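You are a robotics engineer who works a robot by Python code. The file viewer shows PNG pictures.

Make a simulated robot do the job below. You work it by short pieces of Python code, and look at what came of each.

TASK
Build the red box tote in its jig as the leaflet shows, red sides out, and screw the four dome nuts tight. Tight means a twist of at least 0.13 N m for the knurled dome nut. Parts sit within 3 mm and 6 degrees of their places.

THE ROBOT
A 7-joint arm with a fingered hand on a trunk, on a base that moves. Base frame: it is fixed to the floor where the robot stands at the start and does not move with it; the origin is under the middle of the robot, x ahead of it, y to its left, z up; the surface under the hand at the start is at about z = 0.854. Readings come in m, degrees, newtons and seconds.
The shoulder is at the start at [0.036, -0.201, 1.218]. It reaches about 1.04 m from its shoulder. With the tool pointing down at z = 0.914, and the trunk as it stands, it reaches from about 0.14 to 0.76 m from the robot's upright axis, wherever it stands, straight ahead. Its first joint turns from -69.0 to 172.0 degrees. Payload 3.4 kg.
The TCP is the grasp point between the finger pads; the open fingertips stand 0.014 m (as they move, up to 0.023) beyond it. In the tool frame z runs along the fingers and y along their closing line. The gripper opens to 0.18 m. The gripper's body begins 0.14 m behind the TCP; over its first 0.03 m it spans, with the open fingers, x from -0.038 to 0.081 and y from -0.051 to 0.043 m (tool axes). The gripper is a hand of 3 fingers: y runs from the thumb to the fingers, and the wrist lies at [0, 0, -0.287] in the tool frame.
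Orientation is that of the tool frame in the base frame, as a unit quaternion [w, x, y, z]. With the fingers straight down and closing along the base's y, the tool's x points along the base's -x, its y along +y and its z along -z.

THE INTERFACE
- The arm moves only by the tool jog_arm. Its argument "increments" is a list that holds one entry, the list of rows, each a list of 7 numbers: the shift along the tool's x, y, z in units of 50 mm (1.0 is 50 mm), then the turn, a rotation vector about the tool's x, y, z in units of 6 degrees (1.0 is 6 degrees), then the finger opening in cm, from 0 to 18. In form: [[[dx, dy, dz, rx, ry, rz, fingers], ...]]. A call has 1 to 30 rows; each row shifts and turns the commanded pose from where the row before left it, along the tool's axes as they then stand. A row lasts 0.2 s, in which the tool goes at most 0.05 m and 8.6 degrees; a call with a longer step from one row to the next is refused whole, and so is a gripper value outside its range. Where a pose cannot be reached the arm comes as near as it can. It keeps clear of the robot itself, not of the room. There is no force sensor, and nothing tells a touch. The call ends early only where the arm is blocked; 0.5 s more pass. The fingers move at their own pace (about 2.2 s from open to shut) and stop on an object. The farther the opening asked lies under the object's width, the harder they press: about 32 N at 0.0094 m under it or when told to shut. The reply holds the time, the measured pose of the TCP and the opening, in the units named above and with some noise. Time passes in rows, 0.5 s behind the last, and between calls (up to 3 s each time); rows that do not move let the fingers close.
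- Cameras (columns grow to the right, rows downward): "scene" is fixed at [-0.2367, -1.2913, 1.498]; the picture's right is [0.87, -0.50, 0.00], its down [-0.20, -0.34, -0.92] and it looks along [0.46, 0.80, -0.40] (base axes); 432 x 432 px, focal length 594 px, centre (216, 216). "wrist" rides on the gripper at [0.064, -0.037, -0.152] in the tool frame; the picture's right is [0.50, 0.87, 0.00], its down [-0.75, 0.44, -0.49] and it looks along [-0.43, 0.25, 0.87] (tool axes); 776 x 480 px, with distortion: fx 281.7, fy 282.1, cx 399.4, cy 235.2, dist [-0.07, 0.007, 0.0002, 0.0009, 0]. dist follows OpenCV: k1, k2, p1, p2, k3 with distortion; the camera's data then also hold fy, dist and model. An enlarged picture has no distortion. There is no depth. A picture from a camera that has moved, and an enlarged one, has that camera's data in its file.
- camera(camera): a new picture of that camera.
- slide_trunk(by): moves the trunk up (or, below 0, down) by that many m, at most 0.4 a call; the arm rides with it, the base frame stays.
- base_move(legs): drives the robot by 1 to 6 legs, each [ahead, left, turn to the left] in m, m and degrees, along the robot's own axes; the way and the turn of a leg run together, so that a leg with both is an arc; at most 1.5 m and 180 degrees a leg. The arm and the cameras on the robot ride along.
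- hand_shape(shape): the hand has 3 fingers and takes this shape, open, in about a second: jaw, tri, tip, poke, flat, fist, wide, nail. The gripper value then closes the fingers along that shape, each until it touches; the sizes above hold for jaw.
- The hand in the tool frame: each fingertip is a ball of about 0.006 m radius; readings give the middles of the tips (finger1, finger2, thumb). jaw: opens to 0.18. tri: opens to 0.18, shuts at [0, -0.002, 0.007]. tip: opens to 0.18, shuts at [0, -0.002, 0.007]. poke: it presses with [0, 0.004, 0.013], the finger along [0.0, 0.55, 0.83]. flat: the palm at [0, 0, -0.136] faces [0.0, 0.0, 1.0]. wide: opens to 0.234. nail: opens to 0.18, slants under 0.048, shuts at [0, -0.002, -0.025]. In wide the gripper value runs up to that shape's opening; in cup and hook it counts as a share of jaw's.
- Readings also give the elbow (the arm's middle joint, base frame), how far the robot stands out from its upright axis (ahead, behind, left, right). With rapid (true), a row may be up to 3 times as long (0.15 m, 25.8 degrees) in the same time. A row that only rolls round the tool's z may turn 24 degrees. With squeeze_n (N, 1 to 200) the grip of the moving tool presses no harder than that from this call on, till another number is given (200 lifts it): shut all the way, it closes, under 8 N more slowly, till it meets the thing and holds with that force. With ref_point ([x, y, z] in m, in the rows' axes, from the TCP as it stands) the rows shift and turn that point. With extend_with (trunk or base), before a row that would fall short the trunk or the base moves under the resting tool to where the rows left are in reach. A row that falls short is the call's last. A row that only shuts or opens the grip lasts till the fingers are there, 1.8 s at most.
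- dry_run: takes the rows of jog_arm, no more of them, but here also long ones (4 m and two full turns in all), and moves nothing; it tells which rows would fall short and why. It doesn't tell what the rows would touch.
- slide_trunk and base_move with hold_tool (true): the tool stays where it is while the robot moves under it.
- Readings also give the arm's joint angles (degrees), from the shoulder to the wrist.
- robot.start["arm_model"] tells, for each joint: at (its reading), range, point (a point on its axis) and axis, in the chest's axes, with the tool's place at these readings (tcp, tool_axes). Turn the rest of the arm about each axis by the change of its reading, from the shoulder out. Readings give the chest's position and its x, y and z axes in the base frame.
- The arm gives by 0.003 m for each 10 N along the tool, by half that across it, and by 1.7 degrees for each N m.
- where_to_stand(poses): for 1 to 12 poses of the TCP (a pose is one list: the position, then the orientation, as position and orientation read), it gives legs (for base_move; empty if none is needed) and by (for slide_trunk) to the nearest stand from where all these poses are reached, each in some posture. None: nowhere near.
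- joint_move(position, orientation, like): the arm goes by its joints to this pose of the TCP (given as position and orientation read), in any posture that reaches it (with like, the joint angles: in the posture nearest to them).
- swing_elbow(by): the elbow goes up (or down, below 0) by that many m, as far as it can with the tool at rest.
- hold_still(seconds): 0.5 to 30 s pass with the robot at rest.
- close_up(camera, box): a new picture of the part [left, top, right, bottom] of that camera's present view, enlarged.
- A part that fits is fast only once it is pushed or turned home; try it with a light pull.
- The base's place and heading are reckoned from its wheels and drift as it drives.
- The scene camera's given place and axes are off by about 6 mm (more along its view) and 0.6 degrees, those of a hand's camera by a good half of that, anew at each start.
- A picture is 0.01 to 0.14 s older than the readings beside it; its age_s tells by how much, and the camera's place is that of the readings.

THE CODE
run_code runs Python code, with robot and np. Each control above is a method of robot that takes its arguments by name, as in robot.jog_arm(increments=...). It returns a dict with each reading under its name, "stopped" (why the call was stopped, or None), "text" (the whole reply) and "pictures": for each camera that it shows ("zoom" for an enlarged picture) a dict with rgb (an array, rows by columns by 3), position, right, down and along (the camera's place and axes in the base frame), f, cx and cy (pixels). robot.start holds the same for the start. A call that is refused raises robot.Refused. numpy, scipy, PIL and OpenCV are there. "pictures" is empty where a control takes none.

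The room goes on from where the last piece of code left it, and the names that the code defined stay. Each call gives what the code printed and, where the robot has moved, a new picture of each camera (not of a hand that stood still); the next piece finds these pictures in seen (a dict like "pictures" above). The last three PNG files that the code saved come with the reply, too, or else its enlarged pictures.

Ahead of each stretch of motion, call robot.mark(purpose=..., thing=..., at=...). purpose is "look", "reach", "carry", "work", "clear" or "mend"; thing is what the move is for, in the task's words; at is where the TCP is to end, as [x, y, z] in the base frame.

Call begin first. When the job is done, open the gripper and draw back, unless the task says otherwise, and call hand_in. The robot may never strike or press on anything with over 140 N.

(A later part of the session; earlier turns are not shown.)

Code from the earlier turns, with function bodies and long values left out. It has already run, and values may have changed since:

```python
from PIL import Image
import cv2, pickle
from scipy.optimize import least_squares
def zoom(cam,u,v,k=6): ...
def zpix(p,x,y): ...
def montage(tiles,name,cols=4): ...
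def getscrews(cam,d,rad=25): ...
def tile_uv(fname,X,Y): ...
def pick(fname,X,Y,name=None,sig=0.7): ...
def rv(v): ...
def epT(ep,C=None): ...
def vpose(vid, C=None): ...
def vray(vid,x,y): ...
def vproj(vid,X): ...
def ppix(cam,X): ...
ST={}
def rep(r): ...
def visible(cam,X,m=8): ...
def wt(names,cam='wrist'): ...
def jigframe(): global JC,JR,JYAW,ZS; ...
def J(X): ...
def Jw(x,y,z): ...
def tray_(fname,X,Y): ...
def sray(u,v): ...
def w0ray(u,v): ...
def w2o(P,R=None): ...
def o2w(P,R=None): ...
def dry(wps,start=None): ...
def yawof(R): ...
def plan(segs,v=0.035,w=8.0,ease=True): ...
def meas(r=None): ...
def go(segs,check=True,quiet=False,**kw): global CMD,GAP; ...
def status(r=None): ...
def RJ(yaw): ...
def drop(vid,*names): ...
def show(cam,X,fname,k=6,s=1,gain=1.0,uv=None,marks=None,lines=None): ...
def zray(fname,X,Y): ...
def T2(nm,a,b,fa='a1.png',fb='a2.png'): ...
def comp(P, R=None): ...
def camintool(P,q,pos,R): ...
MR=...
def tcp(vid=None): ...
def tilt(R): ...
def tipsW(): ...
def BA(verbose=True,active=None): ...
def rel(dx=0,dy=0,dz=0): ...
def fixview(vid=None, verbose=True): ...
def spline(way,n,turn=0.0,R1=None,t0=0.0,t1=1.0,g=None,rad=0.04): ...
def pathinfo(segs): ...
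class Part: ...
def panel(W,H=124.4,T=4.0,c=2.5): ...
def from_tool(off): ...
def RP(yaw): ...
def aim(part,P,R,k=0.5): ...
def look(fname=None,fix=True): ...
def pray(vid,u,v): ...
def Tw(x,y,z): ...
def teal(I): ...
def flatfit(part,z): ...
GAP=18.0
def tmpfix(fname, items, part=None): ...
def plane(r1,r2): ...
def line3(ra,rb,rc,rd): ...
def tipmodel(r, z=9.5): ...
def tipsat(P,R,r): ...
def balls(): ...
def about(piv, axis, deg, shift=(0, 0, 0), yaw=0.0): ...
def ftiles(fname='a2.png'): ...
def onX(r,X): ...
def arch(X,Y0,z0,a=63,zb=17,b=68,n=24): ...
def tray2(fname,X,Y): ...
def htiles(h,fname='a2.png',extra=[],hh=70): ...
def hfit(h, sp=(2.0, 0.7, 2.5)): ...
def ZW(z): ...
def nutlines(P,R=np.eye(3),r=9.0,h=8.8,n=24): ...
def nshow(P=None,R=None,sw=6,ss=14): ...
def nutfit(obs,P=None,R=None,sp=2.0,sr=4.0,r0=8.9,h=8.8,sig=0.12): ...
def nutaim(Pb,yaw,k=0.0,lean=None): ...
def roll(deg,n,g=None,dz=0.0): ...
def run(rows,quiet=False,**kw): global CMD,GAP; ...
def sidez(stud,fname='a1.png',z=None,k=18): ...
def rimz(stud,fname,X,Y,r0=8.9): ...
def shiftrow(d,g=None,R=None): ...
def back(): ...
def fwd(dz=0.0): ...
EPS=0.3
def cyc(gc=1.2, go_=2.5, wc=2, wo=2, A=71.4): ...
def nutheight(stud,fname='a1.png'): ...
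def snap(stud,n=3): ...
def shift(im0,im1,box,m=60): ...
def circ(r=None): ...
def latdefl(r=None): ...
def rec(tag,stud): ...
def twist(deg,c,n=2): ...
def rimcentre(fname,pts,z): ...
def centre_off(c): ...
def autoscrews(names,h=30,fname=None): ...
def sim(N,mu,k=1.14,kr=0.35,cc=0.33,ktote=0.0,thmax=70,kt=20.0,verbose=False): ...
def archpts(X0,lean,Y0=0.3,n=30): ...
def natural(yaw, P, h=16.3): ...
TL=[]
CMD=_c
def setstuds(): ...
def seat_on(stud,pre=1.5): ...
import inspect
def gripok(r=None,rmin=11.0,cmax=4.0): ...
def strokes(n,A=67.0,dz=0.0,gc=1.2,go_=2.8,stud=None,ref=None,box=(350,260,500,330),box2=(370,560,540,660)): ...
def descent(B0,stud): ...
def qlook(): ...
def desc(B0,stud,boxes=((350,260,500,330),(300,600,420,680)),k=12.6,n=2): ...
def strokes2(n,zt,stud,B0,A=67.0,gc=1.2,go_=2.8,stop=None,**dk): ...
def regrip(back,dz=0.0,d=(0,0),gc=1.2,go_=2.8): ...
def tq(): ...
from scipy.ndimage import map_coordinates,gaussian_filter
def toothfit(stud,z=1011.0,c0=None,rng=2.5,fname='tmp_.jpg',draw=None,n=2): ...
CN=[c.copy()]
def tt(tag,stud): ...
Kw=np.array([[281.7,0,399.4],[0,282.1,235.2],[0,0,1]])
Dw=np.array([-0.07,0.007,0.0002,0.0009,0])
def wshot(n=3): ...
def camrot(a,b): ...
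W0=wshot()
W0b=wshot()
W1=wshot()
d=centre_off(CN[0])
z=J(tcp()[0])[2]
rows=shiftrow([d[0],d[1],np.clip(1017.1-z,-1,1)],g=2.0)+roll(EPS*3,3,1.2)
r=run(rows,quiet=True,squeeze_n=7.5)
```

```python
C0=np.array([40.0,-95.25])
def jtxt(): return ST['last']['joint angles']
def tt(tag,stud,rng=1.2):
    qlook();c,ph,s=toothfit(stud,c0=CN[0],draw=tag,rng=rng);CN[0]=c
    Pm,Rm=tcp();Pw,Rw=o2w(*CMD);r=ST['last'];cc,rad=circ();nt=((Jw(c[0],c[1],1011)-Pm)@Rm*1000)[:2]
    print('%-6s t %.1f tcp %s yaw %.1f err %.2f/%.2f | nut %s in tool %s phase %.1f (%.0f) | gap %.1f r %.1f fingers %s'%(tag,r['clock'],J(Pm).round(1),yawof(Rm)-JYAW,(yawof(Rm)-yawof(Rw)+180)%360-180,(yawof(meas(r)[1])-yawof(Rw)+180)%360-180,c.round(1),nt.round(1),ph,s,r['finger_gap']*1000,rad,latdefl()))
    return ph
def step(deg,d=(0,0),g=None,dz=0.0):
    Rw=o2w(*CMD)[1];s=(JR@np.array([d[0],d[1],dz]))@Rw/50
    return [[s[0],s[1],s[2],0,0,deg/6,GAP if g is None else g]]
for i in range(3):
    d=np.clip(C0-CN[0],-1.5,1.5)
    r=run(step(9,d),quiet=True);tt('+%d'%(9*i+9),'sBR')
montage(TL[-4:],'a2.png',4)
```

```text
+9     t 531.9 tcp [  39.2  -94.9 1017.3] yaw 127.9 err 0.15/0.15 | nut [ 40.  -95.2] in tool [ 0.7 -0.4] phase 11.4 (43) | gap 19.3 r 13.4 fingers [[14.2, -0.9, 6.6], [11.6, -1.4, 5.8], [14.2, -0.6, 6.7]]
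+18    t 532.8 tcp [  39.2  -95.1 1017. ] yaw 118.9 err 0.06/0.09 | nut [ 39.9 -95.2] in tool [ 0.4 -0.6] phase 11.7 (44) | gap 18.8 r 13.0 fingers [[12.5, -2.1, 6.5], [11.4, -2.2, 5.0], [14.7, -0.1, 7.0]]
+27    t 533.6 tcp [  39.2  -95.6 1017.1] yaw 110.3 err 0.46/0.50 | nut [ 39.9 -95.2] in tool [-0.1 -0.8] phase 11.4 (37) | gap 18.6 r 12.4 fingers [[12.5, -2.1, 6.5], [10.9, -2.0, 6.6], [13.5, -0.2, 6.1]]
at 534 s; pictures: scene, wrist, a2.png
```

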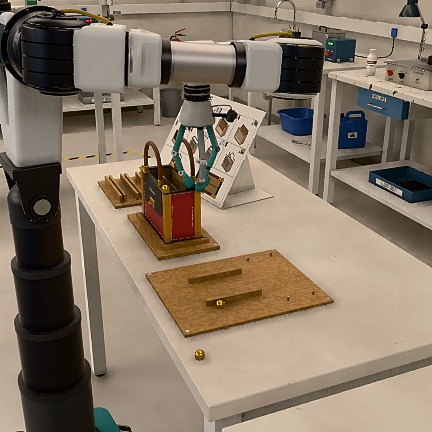

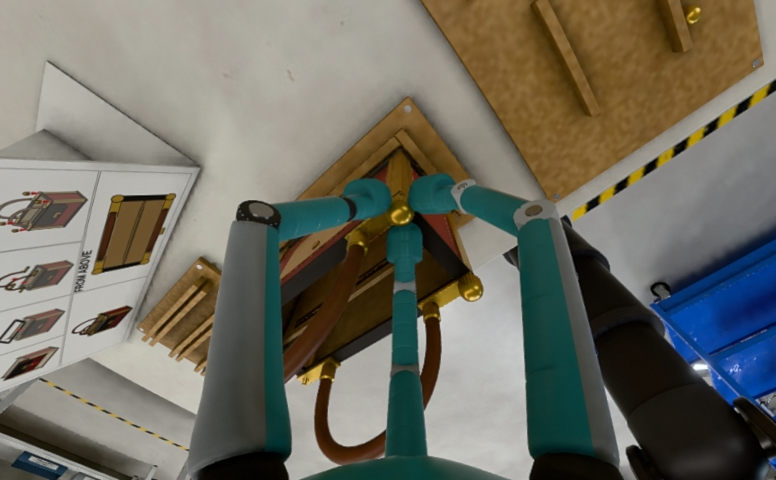

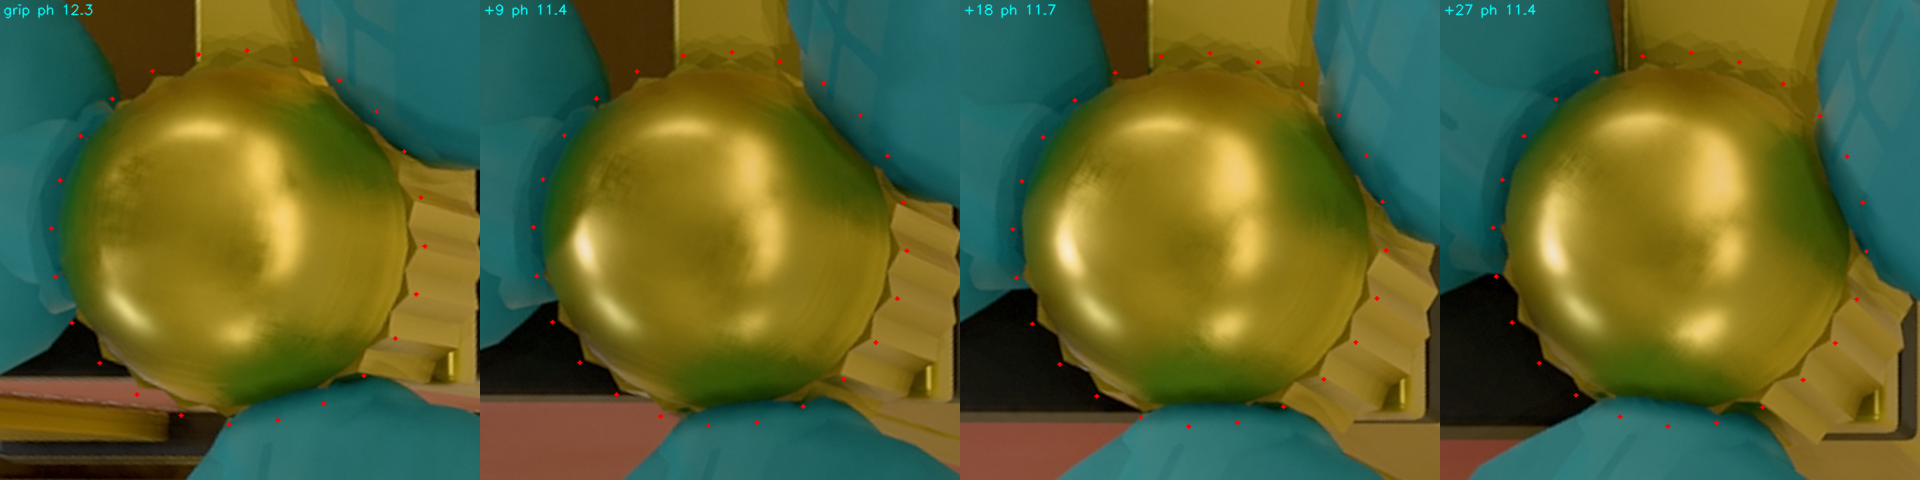

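```python
def release(stud,g=2.5):
    W0=wshot();q0=jtxt();L0=latdefl()
    r=run([[0,0,0,0,0,0,g]],quiet=True);W1=wshot();x,n=camrot(W0,W1)
    print('spring-back deg',x[:3],'shift',x[3:],'=> N m %.3f'%(x[2]/1.7));print(q0,jtxt(),sep='\n')
    tt('open',stud);return x
x=release('sBR')
```

```text
spring-back deg [-0.024 -0.012  0.021] shift [-0.593  0.409  0.127] => N m 0.012
[86.0, 23.6, -94.3, 106.6, -95.6, 85.1, 70.3]
[85.9, 23.5, -94.3, 106.6, -95.6, 85.1, 70.4]
open   t 534.9 tcp [  38.5  -95.3 1017. ] yaw 110.2 err 0.42/0.34 | nut [ 39.9 -95.1] in tool [ 0.4 -1.3] phase 11.0 (68) | gap 24.7 r 17.8 fingers [[17.9, -0.8, 8.0], [17.0, -1.1, 7.4], [18.3, -0.1, 7.5]]
at 535 s; pictures: scene, wrist, 2863_zoom.png, 2864_zoom.png, 2865_zoom.png
```

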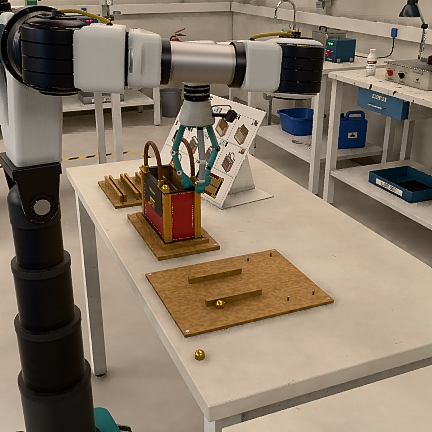

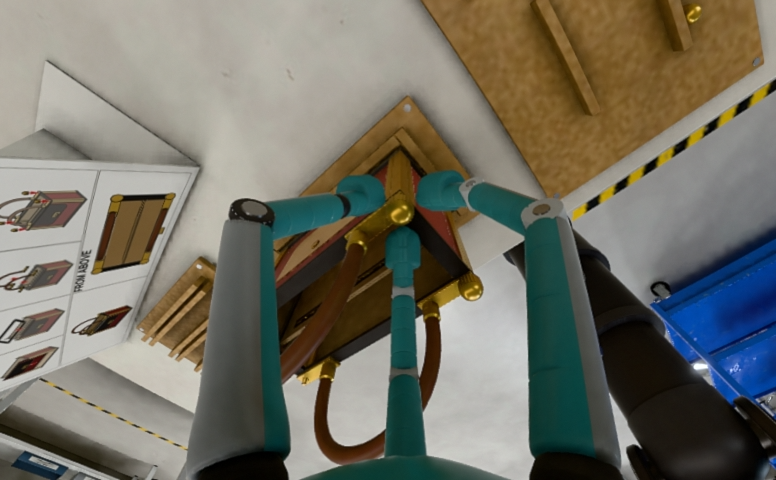

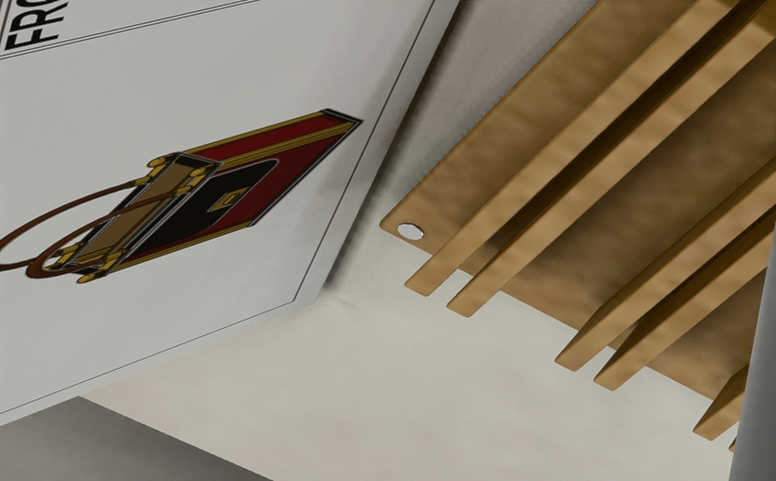

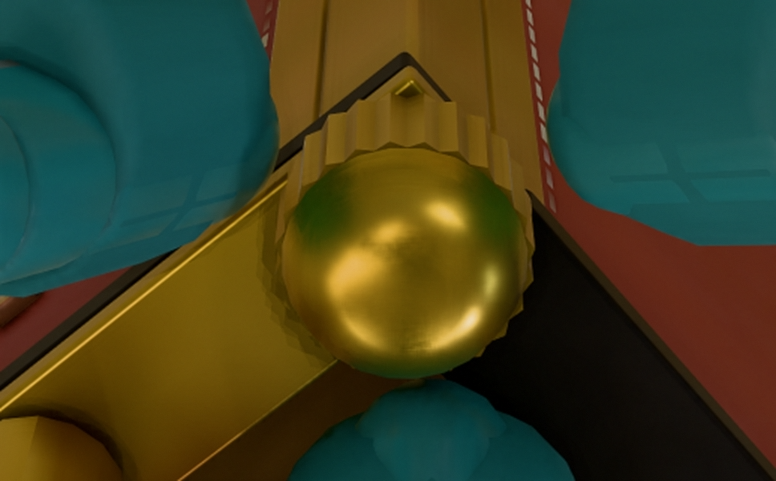

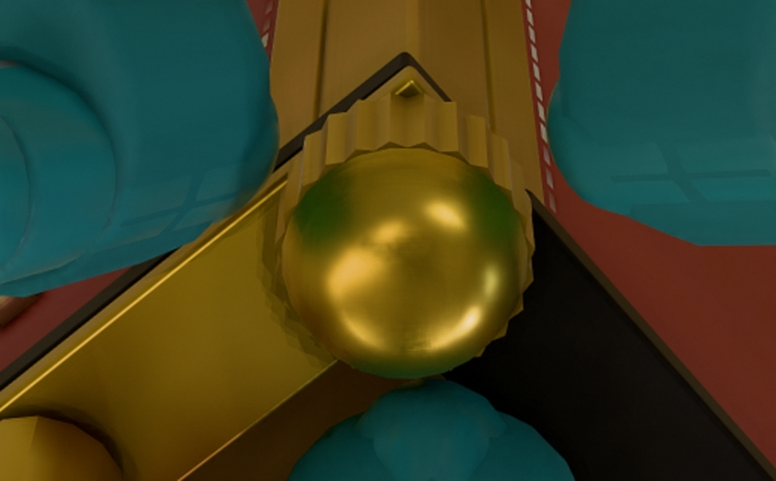

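```python
import os,glob
print(os.getcwd());fs=sorted(glob.glob('*_zoom.png'),key=lambda s:int(s.split('_')[0]));print(len(fs),fs[:3],fs[-5:])
im=Image.open(fs[-1]);print(im.size,im.info)
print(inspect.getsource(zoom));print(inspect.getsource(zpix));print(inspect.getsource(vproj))
```

```text
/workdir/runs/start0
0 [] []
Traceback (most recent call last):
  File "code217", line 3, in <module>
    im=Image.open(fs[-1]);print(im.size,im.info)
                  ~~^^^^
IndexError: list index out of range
at 535 s; pictures: none, as the robot has not moved
```

```python
def dome(stud,c,n=8,z=1015.5,S=40):
    X=Jw(c[0],c[1],z);ims=[]
    for i in range(n):
        p=show('wrist',X,'tmp_.jpg',k=12,s=1);ims.append(p['rgb'].astype(np.float32))
    im=np.mean(ims,0)
    # top view, laid on a flattened dome
    g=(np.arange(18*S)+0.5)/S-9;gx,gy=np.meshgrid(g,-g);rr=np.hypot(gx,gy);zz=1011+7.0*np.sqrt(np.clip(1-(rr/8.55)**2,0,1))
    A=np.array([zpix(p,*vproj(p['vid'],Jw(c[0]+a,c[1]+b,1011+h))) for a,b,h in [(0,0,3),(5,0,3),(0,5,3),(0,0,7),(-5,0,3),(0,-5,3),(0,0,-1)]])
    mx=A[0]+gx[...,None]*(A[1]-A[4])/10+gy[...,None]*(A[2]-A[5])/10+(zz-1014)[...,None]*(A[3]-A[6])/8
    return cv2.remap(im,mx[...,0].astype(np.float32),mx[...,1].astype(np.float32),cv2.INTER_CUBIC),im
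D0,raw=dome('sBR',CN[0])
def hp(D):
    L=np.log(D.sum(2)+20);h=gaussian_filter(L,1.2)-gaussian_filter(L,7);return np.clip(128+h*3500,0,255).astype(np.uint8)
Image.fromarray(np.hstack([(255*(np.clip(D0,0,255)/255)**(1/1.4)).astype(np.uint8),np.repeat(hp(D0)[...,None],3,2)])).save('a1.png')
```

```text
code218:13: RuntimeWarning: invalid value encountered in log
  L=np.log(D.sum(2)+20);h=gaussian_filter(L,1.2)-gaussian_filter(L,7);return np.clip(128+h*3500,0,255).astype(np.uint8)
code218:13: RuntimeWarning: invalid value encountered in cast
  L=np.log(D.sum(2)+20);h=gaussian_filter(L,1.2)-gaussian_filter(L,7);return np.clip(128+h*3500,0,255).astype(np.uint8)
at 535 s; pictures: a1.png
```

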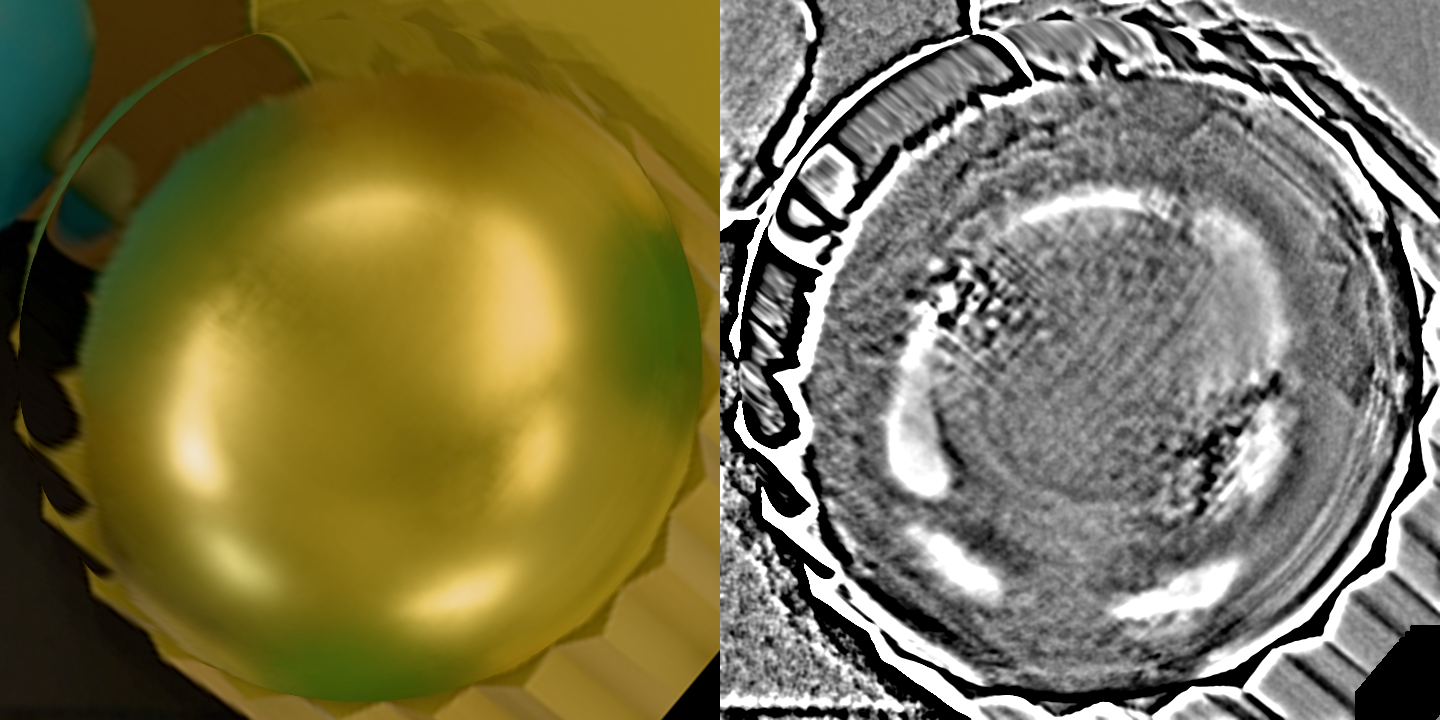

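```python
Wa=wshot(2)
for i in range(3):
    r=robot.hold_still(seconds=0.5);ST['last']=r;Wb=wshot(2);print(r['clock'],camrot(Wa,Wb)[0],r['joint angles'],latdefl(),r['finger_gap'])
print(r['text'])
Image.fromarray(np.zeros((8,8,3),np.uint8)).save('a1.png')
```

```text
535.4 [ 0.015  0.015 -0.001 -0.102 -0.077 -0.155] [85.9, 23.5, -94.3, 106.6, -95.6, 85.1, 70.4] [[18.1, -0.9, 6.8], [18.5, -0.2, 6.5], [18.3, -0.1, 7.5]] 0.0247
535.9 [ 0.017  0.012 -0.001 -0.022 -0.025 -0.115] [85.9, 23.5, -94.3, 106.6, -95.6, 85.1, 70.4] [[18.1, -0.9, 6.8], [18.5, -0.2, 6.5], [18.3, -0.1, 7.5]] 0.0247
536.4 [ 0.018  0.012  0.004  0.014 -0.066 -0.123] [85.9, 23.5, -94.3, 106.6, -95.6, 85.1, 70.4] [[18.1, -0.9, 6.8], [18.5, -0.2, 6.5], [18.3, -0.1, 7.5]] 0.0247
clock: 536.4
position: [0.3949, -0.1143, 1.0174]
orientation: [-0.003, 0.781, -0.624, -0.002]
finger_gap: 0.0247
shape: jaw
fingertips: [[0.0161, 0.0083, 0.0068], [-0.0159, 0.0094, 0.0065], [-0.0001, -0.0183, 0.0075]]
joint angles: [85.9, 23.5, -94.3, 106.6, -95.6, 85.1, 70.4]
elbow: [0.3843, -0.4681, 1.3383]
trunk travel left (down, up): [-0.473, 0.07]
robot x, y, heading: [-0.0011, -0.1424, -0.3]
stands out: [0.503, 0.276, 0.26, 0.392]
chest position: [0.0048, -0.1453, 1.3669]
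chest axes: [[1.0, -0.0039, -0.0055], [0.0039, 1.0, 0.0027], [0.0055, -0.0027, 1.0]]
at 536 s; pictures: scene, wrist, a1.png
```

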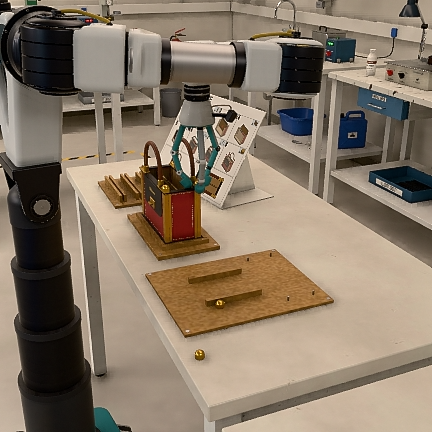

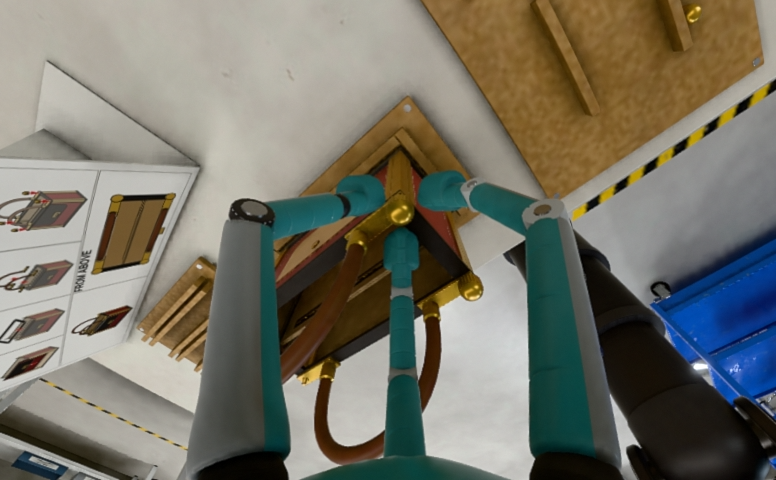

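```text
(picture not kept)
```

```python
def f2lat():
    """sideways bend of finger 2's tip (mm), from its outline in the hand camera"""
    p=zoom('wrist',402,243,8);im=p['rgb'].astype(float);teal=(im[...,2]>0.75*im[...,0]+6)&(im[...,1]>im[...,0]*1.25)
    xs=[]
    for y in range(235,300,4):
        w=np.where(teal[y,200:580])[0]
        if len(w)>60: xs.append((200+(w[0]+w[-1])/2,w[-1]-w[0]))
    xs=np.array(xs);x=np.median(xs[:,0]);return round(-(x-p['cx'])/p['f']*160,2),int(np.median(xs[:,1]))
print(f2lat());show('wrist',None,'a3.png',k=8,uv=(402,243),gain=1.4)
TL.clear()
d=centre_off(CN[0]);print(d)
r=run(step(-11,d,g=2.3,dz=1.2)+step(-11,g=2.3),quiet=True);tt('open','sBR');print(f2lat());d=centre_off(CN[0]);print(d)
z=J(tcp()[0])[2]
rows=step(EPS,0.7*d,g=1.9,dz=np.clip(1017.0-z,-1.3,1))+roll(EPS*3,3,1.2)
r=run(rows,quiet=True,squeeze_n=7.5);tt('7.5','sBR');print(f2lat())
r=run(roll(EPS*2,2,1.2),quiet=True,squeeze_n=14);tt('14','sBR');print(f2lat())
montage(TL,'a2.png',4)
```

```text
(np.float64(-1.02), 277)
[1.9425 1.3086]
Traceback (most recent call last):
  File "code220", line 12, in <module>
    r=run(step(-11,d,g=2.3,dz=1.2)+step(-11,g=2.3),quiet=True);tt('open','sBR');print(f2lat());d=centre_off(CN[0]);print(d)
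  File "code147", line 7, in run
    part=rows[i:i+30];r=robot.jog_arm(increments=[part],**kw);ST['last']=r
                        ~~~~~~~~~~~~~^^^^^^^^^^^^^^^^^^^^^^^^
Refused: row 1 steps farther than a row can; nothing moved
at 536 s; pictures: scene, wrist, a3.png
```

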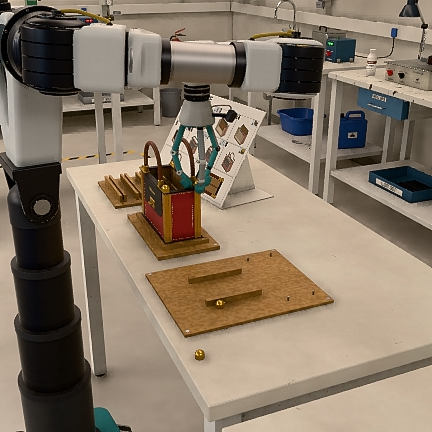

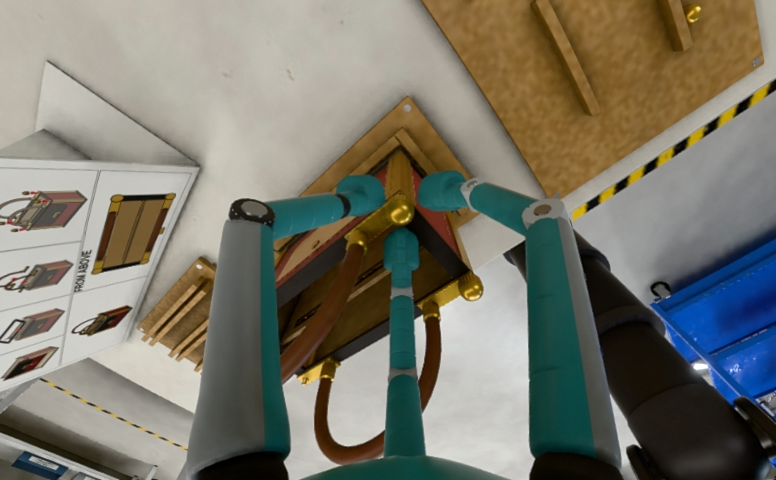

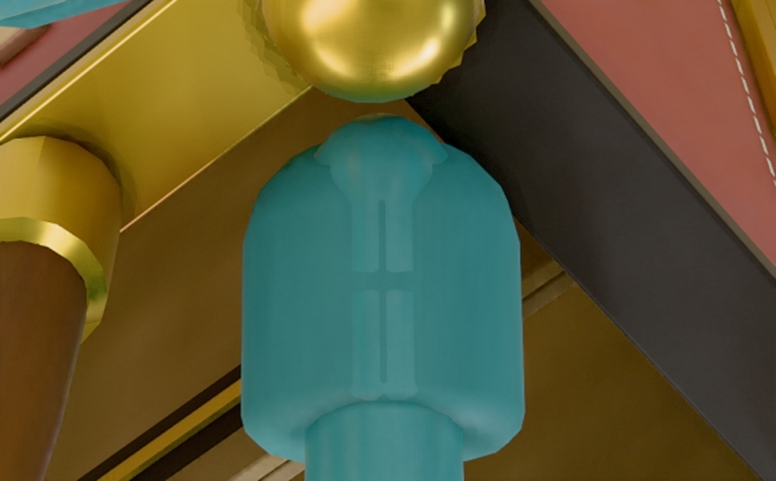

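```python
TL.clear()
d=centre_off(CN[0])
r=run(step(-7,0.7*d,g=2.3,dz=1.2)+roll(-15,1,2.3),quiet=True);tt('open','sBR');print(f2lat());d=centre_off(CN[0]);print(d)
z=J(tcp()[0])[2]
rows=step(EPS,0.7*d,g=1.9,dz=np.clip(1017.0-z,-1.3,1))+roll(EPS*3,3,1.2)
r=run(rows,quiet=True,squeeze_n=7.5);tt('7.5','sBR');print(f2lat())
r=run(roll(EPS*2,2,1.2),quiet=True,squeeze_n=14);tt('14','sBR');print(f2lat())
montage(TL,'a2.png',4)
```

```text
open   t 537.3 tcp [  40.4  -93.8 1018. ] yaw 132.0 err 0.21/0.15 | nut [ 40.1 -95.2] in tool [0.8 1.2] phase 11.2 (72) | gap 23.0 r 17.5 fingers [[17.3, -0.2, 6.7], [17.6, 0.1, 6.5], [17.5, -0.3, 6.9]]
(np.float64(-1.34), 280)
[-0.2201 -0.0233]
7.5    t 538.5 tcp [  40.2  -94.3 1017.3] yaw 130.8 err 0.21/0.17 | nut [ 40.  -95.2] in tool [0.5 0.7] phase 11.2 (46) | gap 19.0 r 12.9 fingers [[13.5, -0.2, 7.3], [12.3, 0.2, 6.8], [12.9, -0.0, 6.5]]
(np.float64(-1.2), 287)
14     t 539.3 tcp [  40.5  -94.5 1017. ] yaw 130.1 err 0.13/0.16 | nut [ 40.  -95.2] in tool [0.2 0.8] phase 10.8 (39) | gap 19.0 r 12.8 fingers [[13.9, 0.2, 5.8], [11.9, -0.0, 5.7], [12.5, 0.5, 4.7]]
(np.float64(-1.23), 287)
at 539 s; pictures: scene, wrist, a2.png
```

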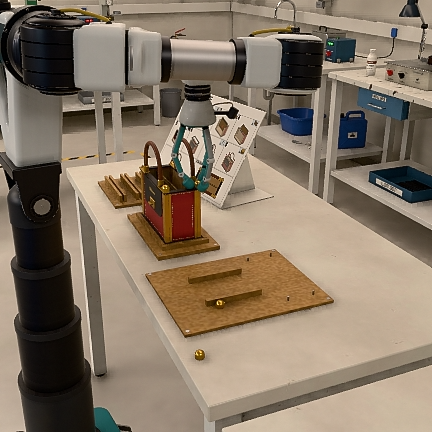

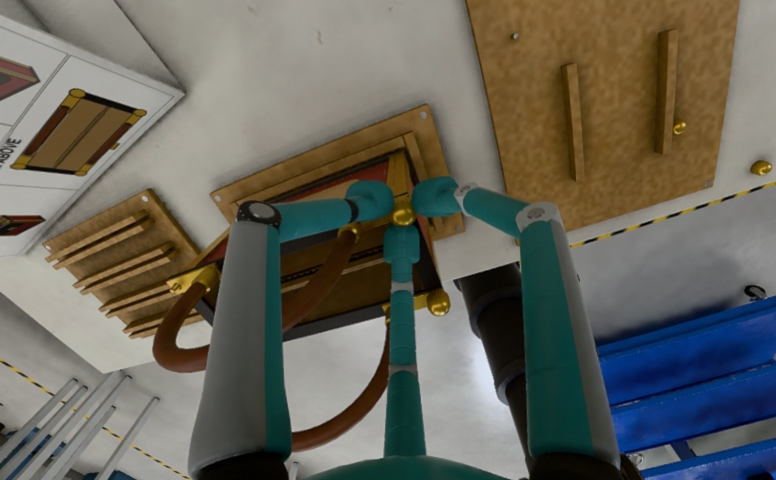

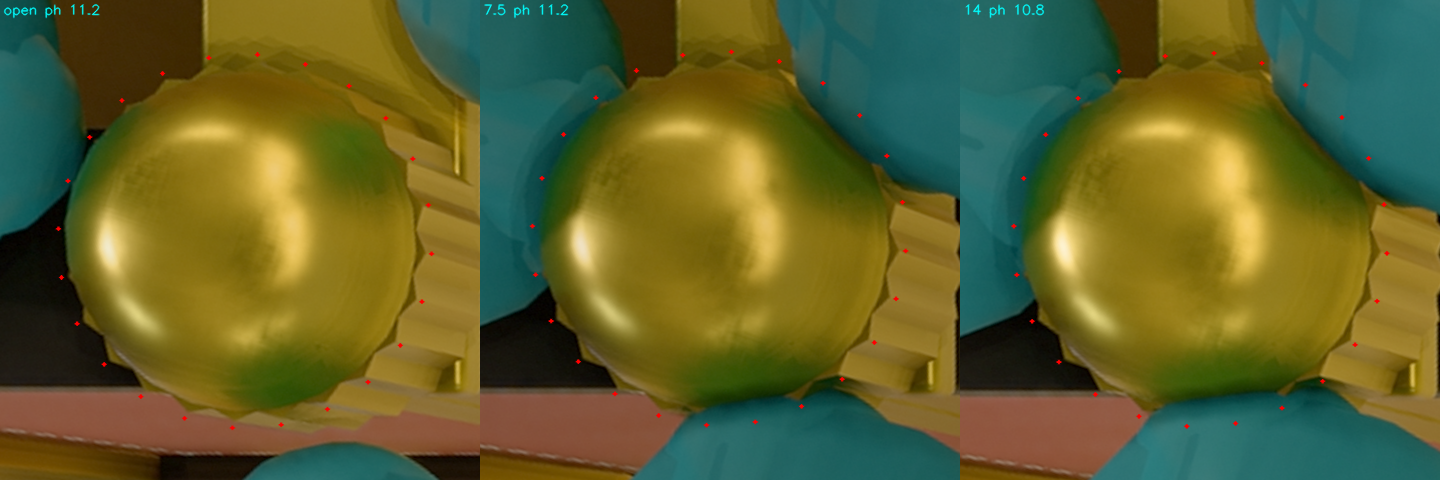

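```python
for i in range(3):
    d=np.clip(C0-CN[0],-1.2,1.2)
    r=run(step(8,d),quiet=True);tt('+%d'%(8*i+8),'sBR');print(f2lat())
    L=latdefl()
    if circ()[1]<9.5 or abs(L[0][1]-L[1][1])>6: break
r=robot.hold_still(seconds=0.5);ST['last']=r;print('later',f2lat())
montage(TL[-4:],'a2.png',4)
```

```text
+8     t 540.0 tcp [  40.   -94.  1016.9] yaw 122.3 err 0.34/0.14 | nut [ 40.2 -95.1] in tool [1.1 0.4] phase 11.4 (39) | gap 19.1 r 12.5 fingers [[13.5, -0.8, 6.6], [11.5, -1.5, 5.9], [12.5, 0.5, 4.7]]
(np.float64(-2.44), 288)
+16    t 540.8 tcp [  40.3  -95.  1016.8] yaw 114.0 err 0.01/-0.03 | nut [ 40.  -95.3] in tool [0.1 0.3] phase 10.8 (35) | gap 19.5 r 12.6 fingers [[12.3, -1.7, 5.4], [11.5, -1.5, 5.9], [13.8, -0.2, 4.3]]
(np.float64(-2.79), 287)
+24    t 541.7 tcp [  40.1  -95.1 1016.9] yaw 106.5 err 0.49/0.56 | nut [ 39.9 -95.3] in tool [0.1 0.2] phase 12.0 (33) | gap 19.0 r 12.2 fingers [[12.6, -2.3, 6.1], [11.2, -3.1, 5.8], [12.4, 0.1, 4.2]]
(np.float64(-2.9), 286)
later (np.float64(-2.69), 286)
at 542 s; pictures: scene, wrist, a2.png
```

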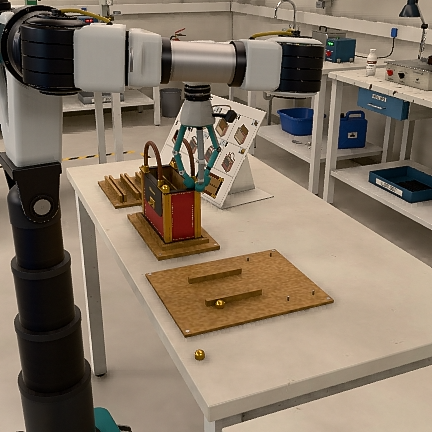

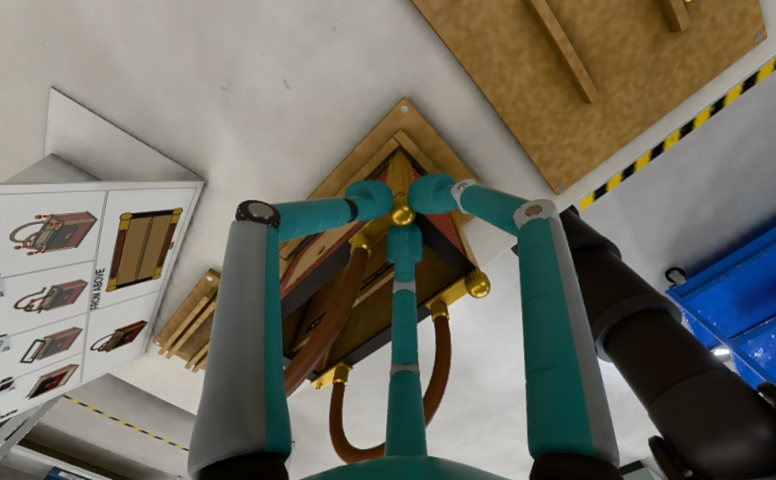

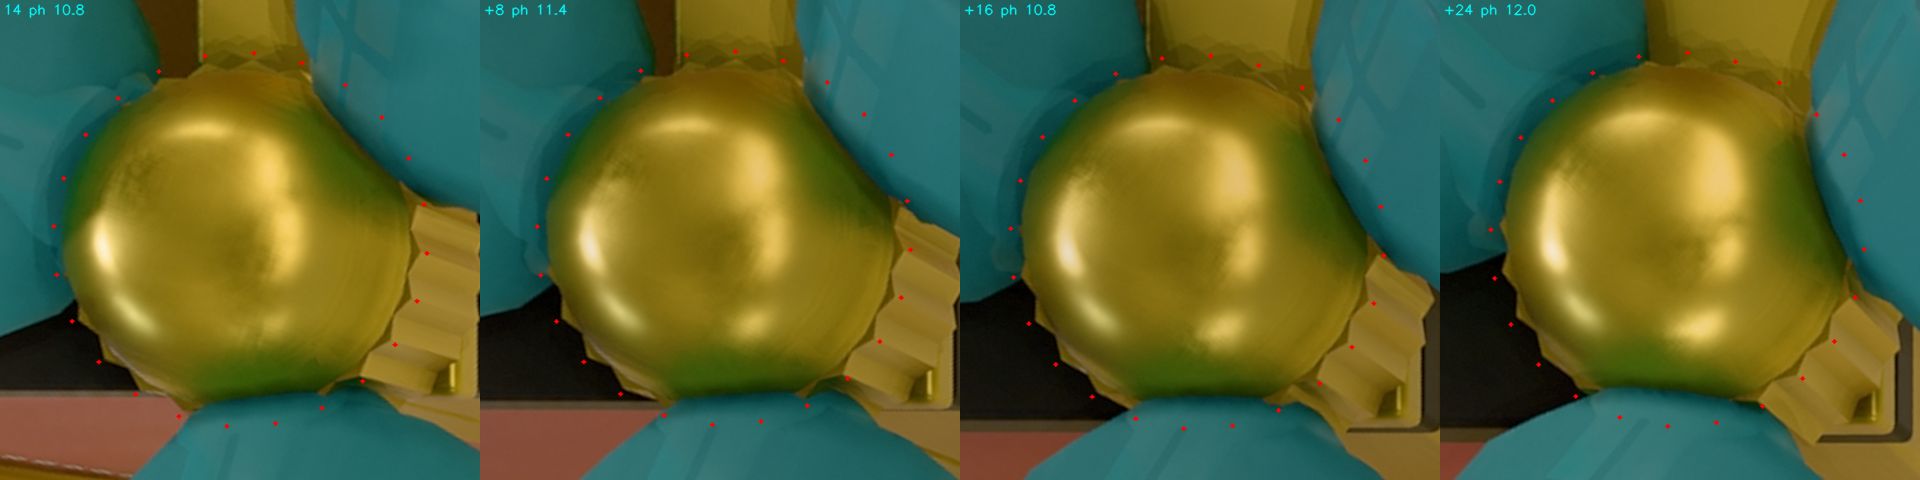

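```python
x=release('sBR',2.3);print(f2lat());montage(TL[-2:],'a2.png',2)
```

```text
spring-back deg [ 0.057 -0.01   0.109] shift [-0.881 -0.102 -0.551] => N m 0.064
[86.1, 23.1, -94.6, 106.0, -95.3, 85.1, 73.9]
[86.1, 23.0, -94.6, 106.0, -95.3, 85.1, 74.1]
open   t 543.0 tcp [  40.1  -94.1 1017.2] yaw 106.4 err 0.40/0.31 | nut [ 40.  -95.2] in tool [1.1 0.3] phase 10.4 (57) | gap 21.6 r 15.1 fingers [[15.8, -2.8, 7.6], [14.0, -2.9, 6.2], [15.1, 0.4, 5.7]]
(np.float64(-3.15), 283)
at 543 s; pictures: scene, wrist, a2.png
```

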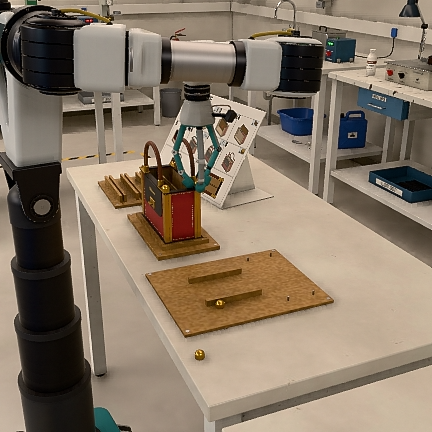

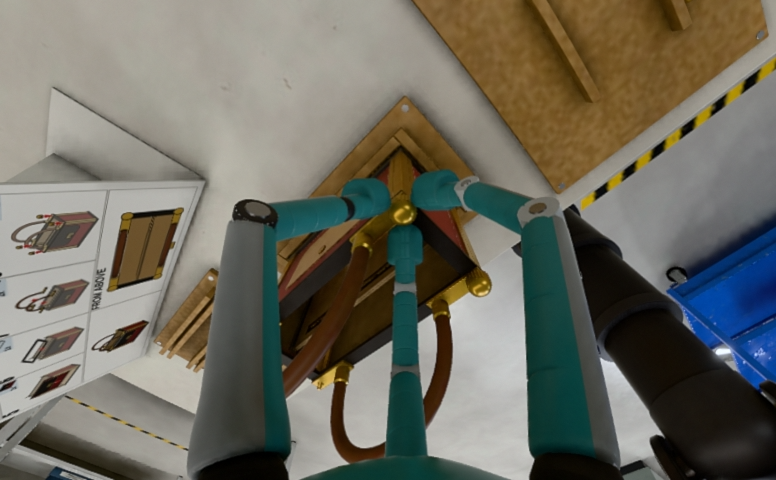

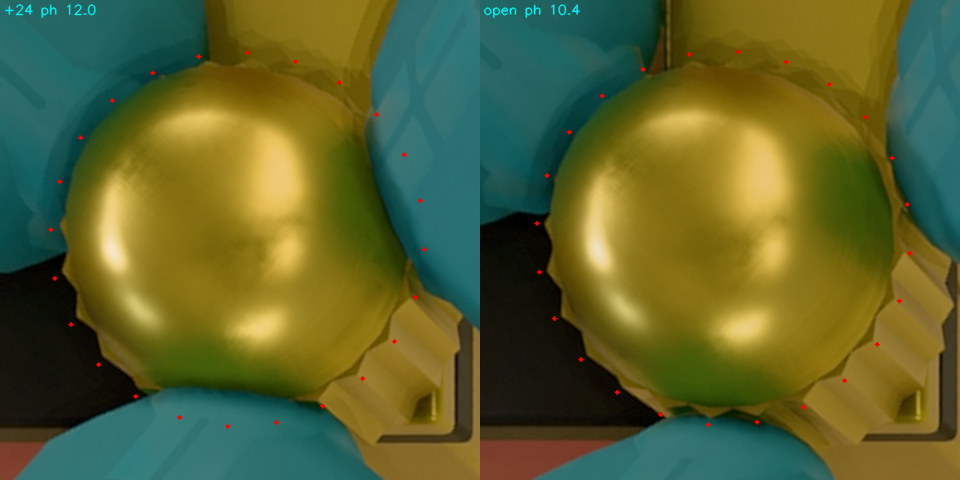

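```python
Wa=wshot(2);print(f2lat())
for i in range(3):
    r=robot.hold_still(seconds=0.5);ST['last']=r;Wb=wshot(2);print(r['clock'],camrot(Wa,Wb)[0],r['joint angles'],latdefl(),r['finger_gap'],f2lat())
tt('rest','sBR');montage(TL[-3:],'a2.png',3);sidez('sBR')
```

```text
(np.float64(-3.15), 283)
543.5 [-0.026  0.004  0.036  0.334 -0.009  0.291] [86.1, 23.1, -94.6, 106.0, -95.4, 85.1, 74.1] [[14.4, -2.2, 6.1], [14.0, -1.0, 7.2], [15.1, 0.4, 5.7]] 0.0222 (np.float64(-2.4), 284)
544.0 [-0.043 -0.006  0.03   0.703 -0.072  0.455] [86.1, 23.1, -94.6, 106.0, -95.3, 85.1, 74.1] [[14.4, -2.2, 6.1], [14.8, -0.6, 6.8], [15.1, 0.4, 5.7]] 0.0219 (np.float64(-2.37), 283)
544.5 [-0.022  0.003  0.039  0.578  0.049  0.312] [86.1, 23.1, -94.6, 106.0, -95.3, 85.1, 74.1] [[14.4, -2.2, 6.1], [14.8, -0.6, 6.8], [15.1, 0.4, 5.7]] 0.0219 (np.float64(-2.37), 283)
rest   t 544.5 tcp [  40.1  -94.6 1017. ] yaw 106.4 err 0.37/0.31 | nut [ 40.  -95.2] in tool [0.6 0.3] phase 10.6 (52) | gap 21.9 r 14.8 fingers [[14.4, -2.2, 6.1], [14.8, -0.6, 6.8], [15.1, 0.4, 5.7]]
at 545 s; pictures: scene, wrist, a2.png, a1.png
```

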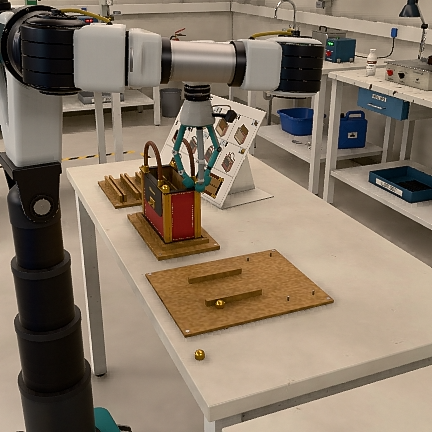

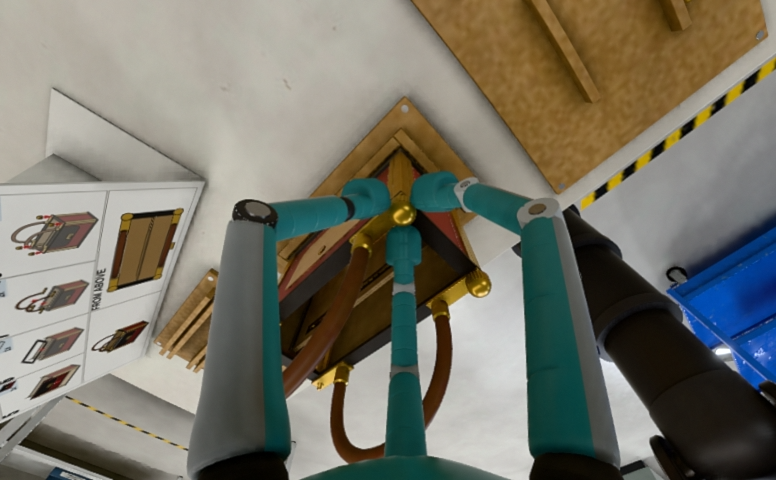

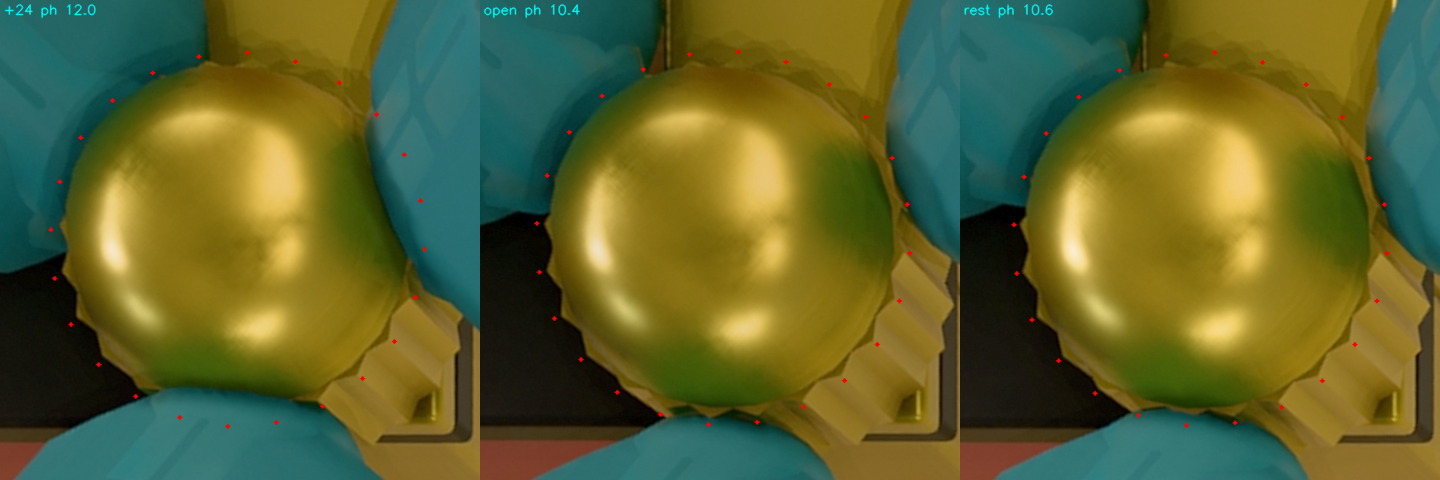

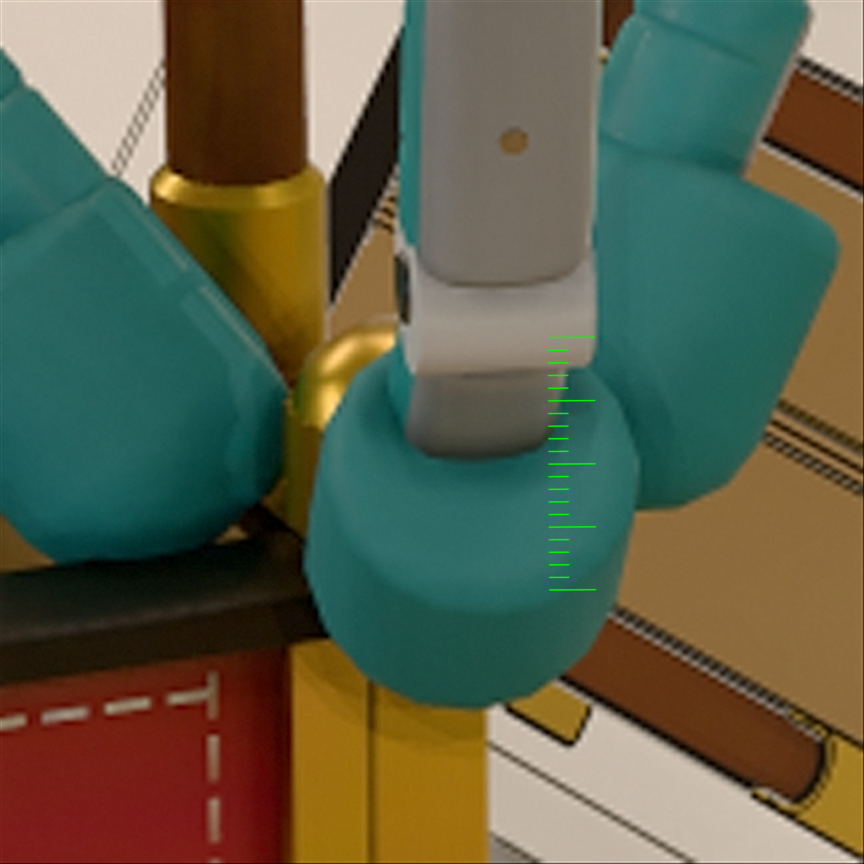

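```python
TL.clear()
r=run(roll(EPS*2,2,2.6,dz=-1.0)+roll(-25,2,2.6),quiet=True);tt('open','sBR');print(f2lat());d=centre_off(CN[0]);print(d)
z=J(tcp()[0])[2]
rows=step(EPS,0.7*d,g=2.0,dz=np.clip(1017.0-z,-1.3,1))+roll(EPS*3,3,0.9)
r=run(rows,quiet=True,squeeze_n=7.5);tt('7.5','sBR');print(f2lat())
if circ()[1]>11.5 and np.linalg.norm(centre_off(CN[0]))<1.6:
    r=run(roll(EPS*2,2,0.9),quiet=True,squeeze_n=24);tt('24','sBR');print(f2lat())
montage(TL,'a2.png',4);sidez('sBR')
```

```text
open   t 546.0 tcp [  40.1  -93.8 1018.1] yaw 130.6 err 0.24/0.27 | nut [ 40.1 -95.2] in tool [1.1 0.9] phase 10.3 (67) | gap 22.9 r 15.0 fingers [[15.7, -2.5, 7.1], [14.0, -0.9, 7.4], [15.1, 0.4, 5.7]]
(np.float64(-2.58), 283)
[ 0.129  -0.0745]
7.5    t 547.4 tcp [  40.   -94.1 1017.4] yaw 129.5 err 0.34/0.29 | nut [ 40.  -95.1] in tool [0.8 0.7] phase 9.8 (46) | gap 18.5 r 13.3 fingers [[14.8, -0.7, 7.4], [11.8, -0.0, 5.9], [13.1, 0.3, 6.7]]
(np.float64(-1.38), 287)
24     t 548.3 tcp [  40.9  -94.1 1016.8] yaw 128.9 err 0.34/0.38 | nut [ 40.  -95.3] in tool [0.4 1.4] phase 11.4 (34) | gap 18.5 r 12.2 fingers [[12.9, -3.1, 5.1], [11.8, -0.0, 5.9], [11.3, 0.4, 5.0]]
(np.float64(-1.59), 287)
at 548 s; pictures: scene, wrist, a2.png, a1.png
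```

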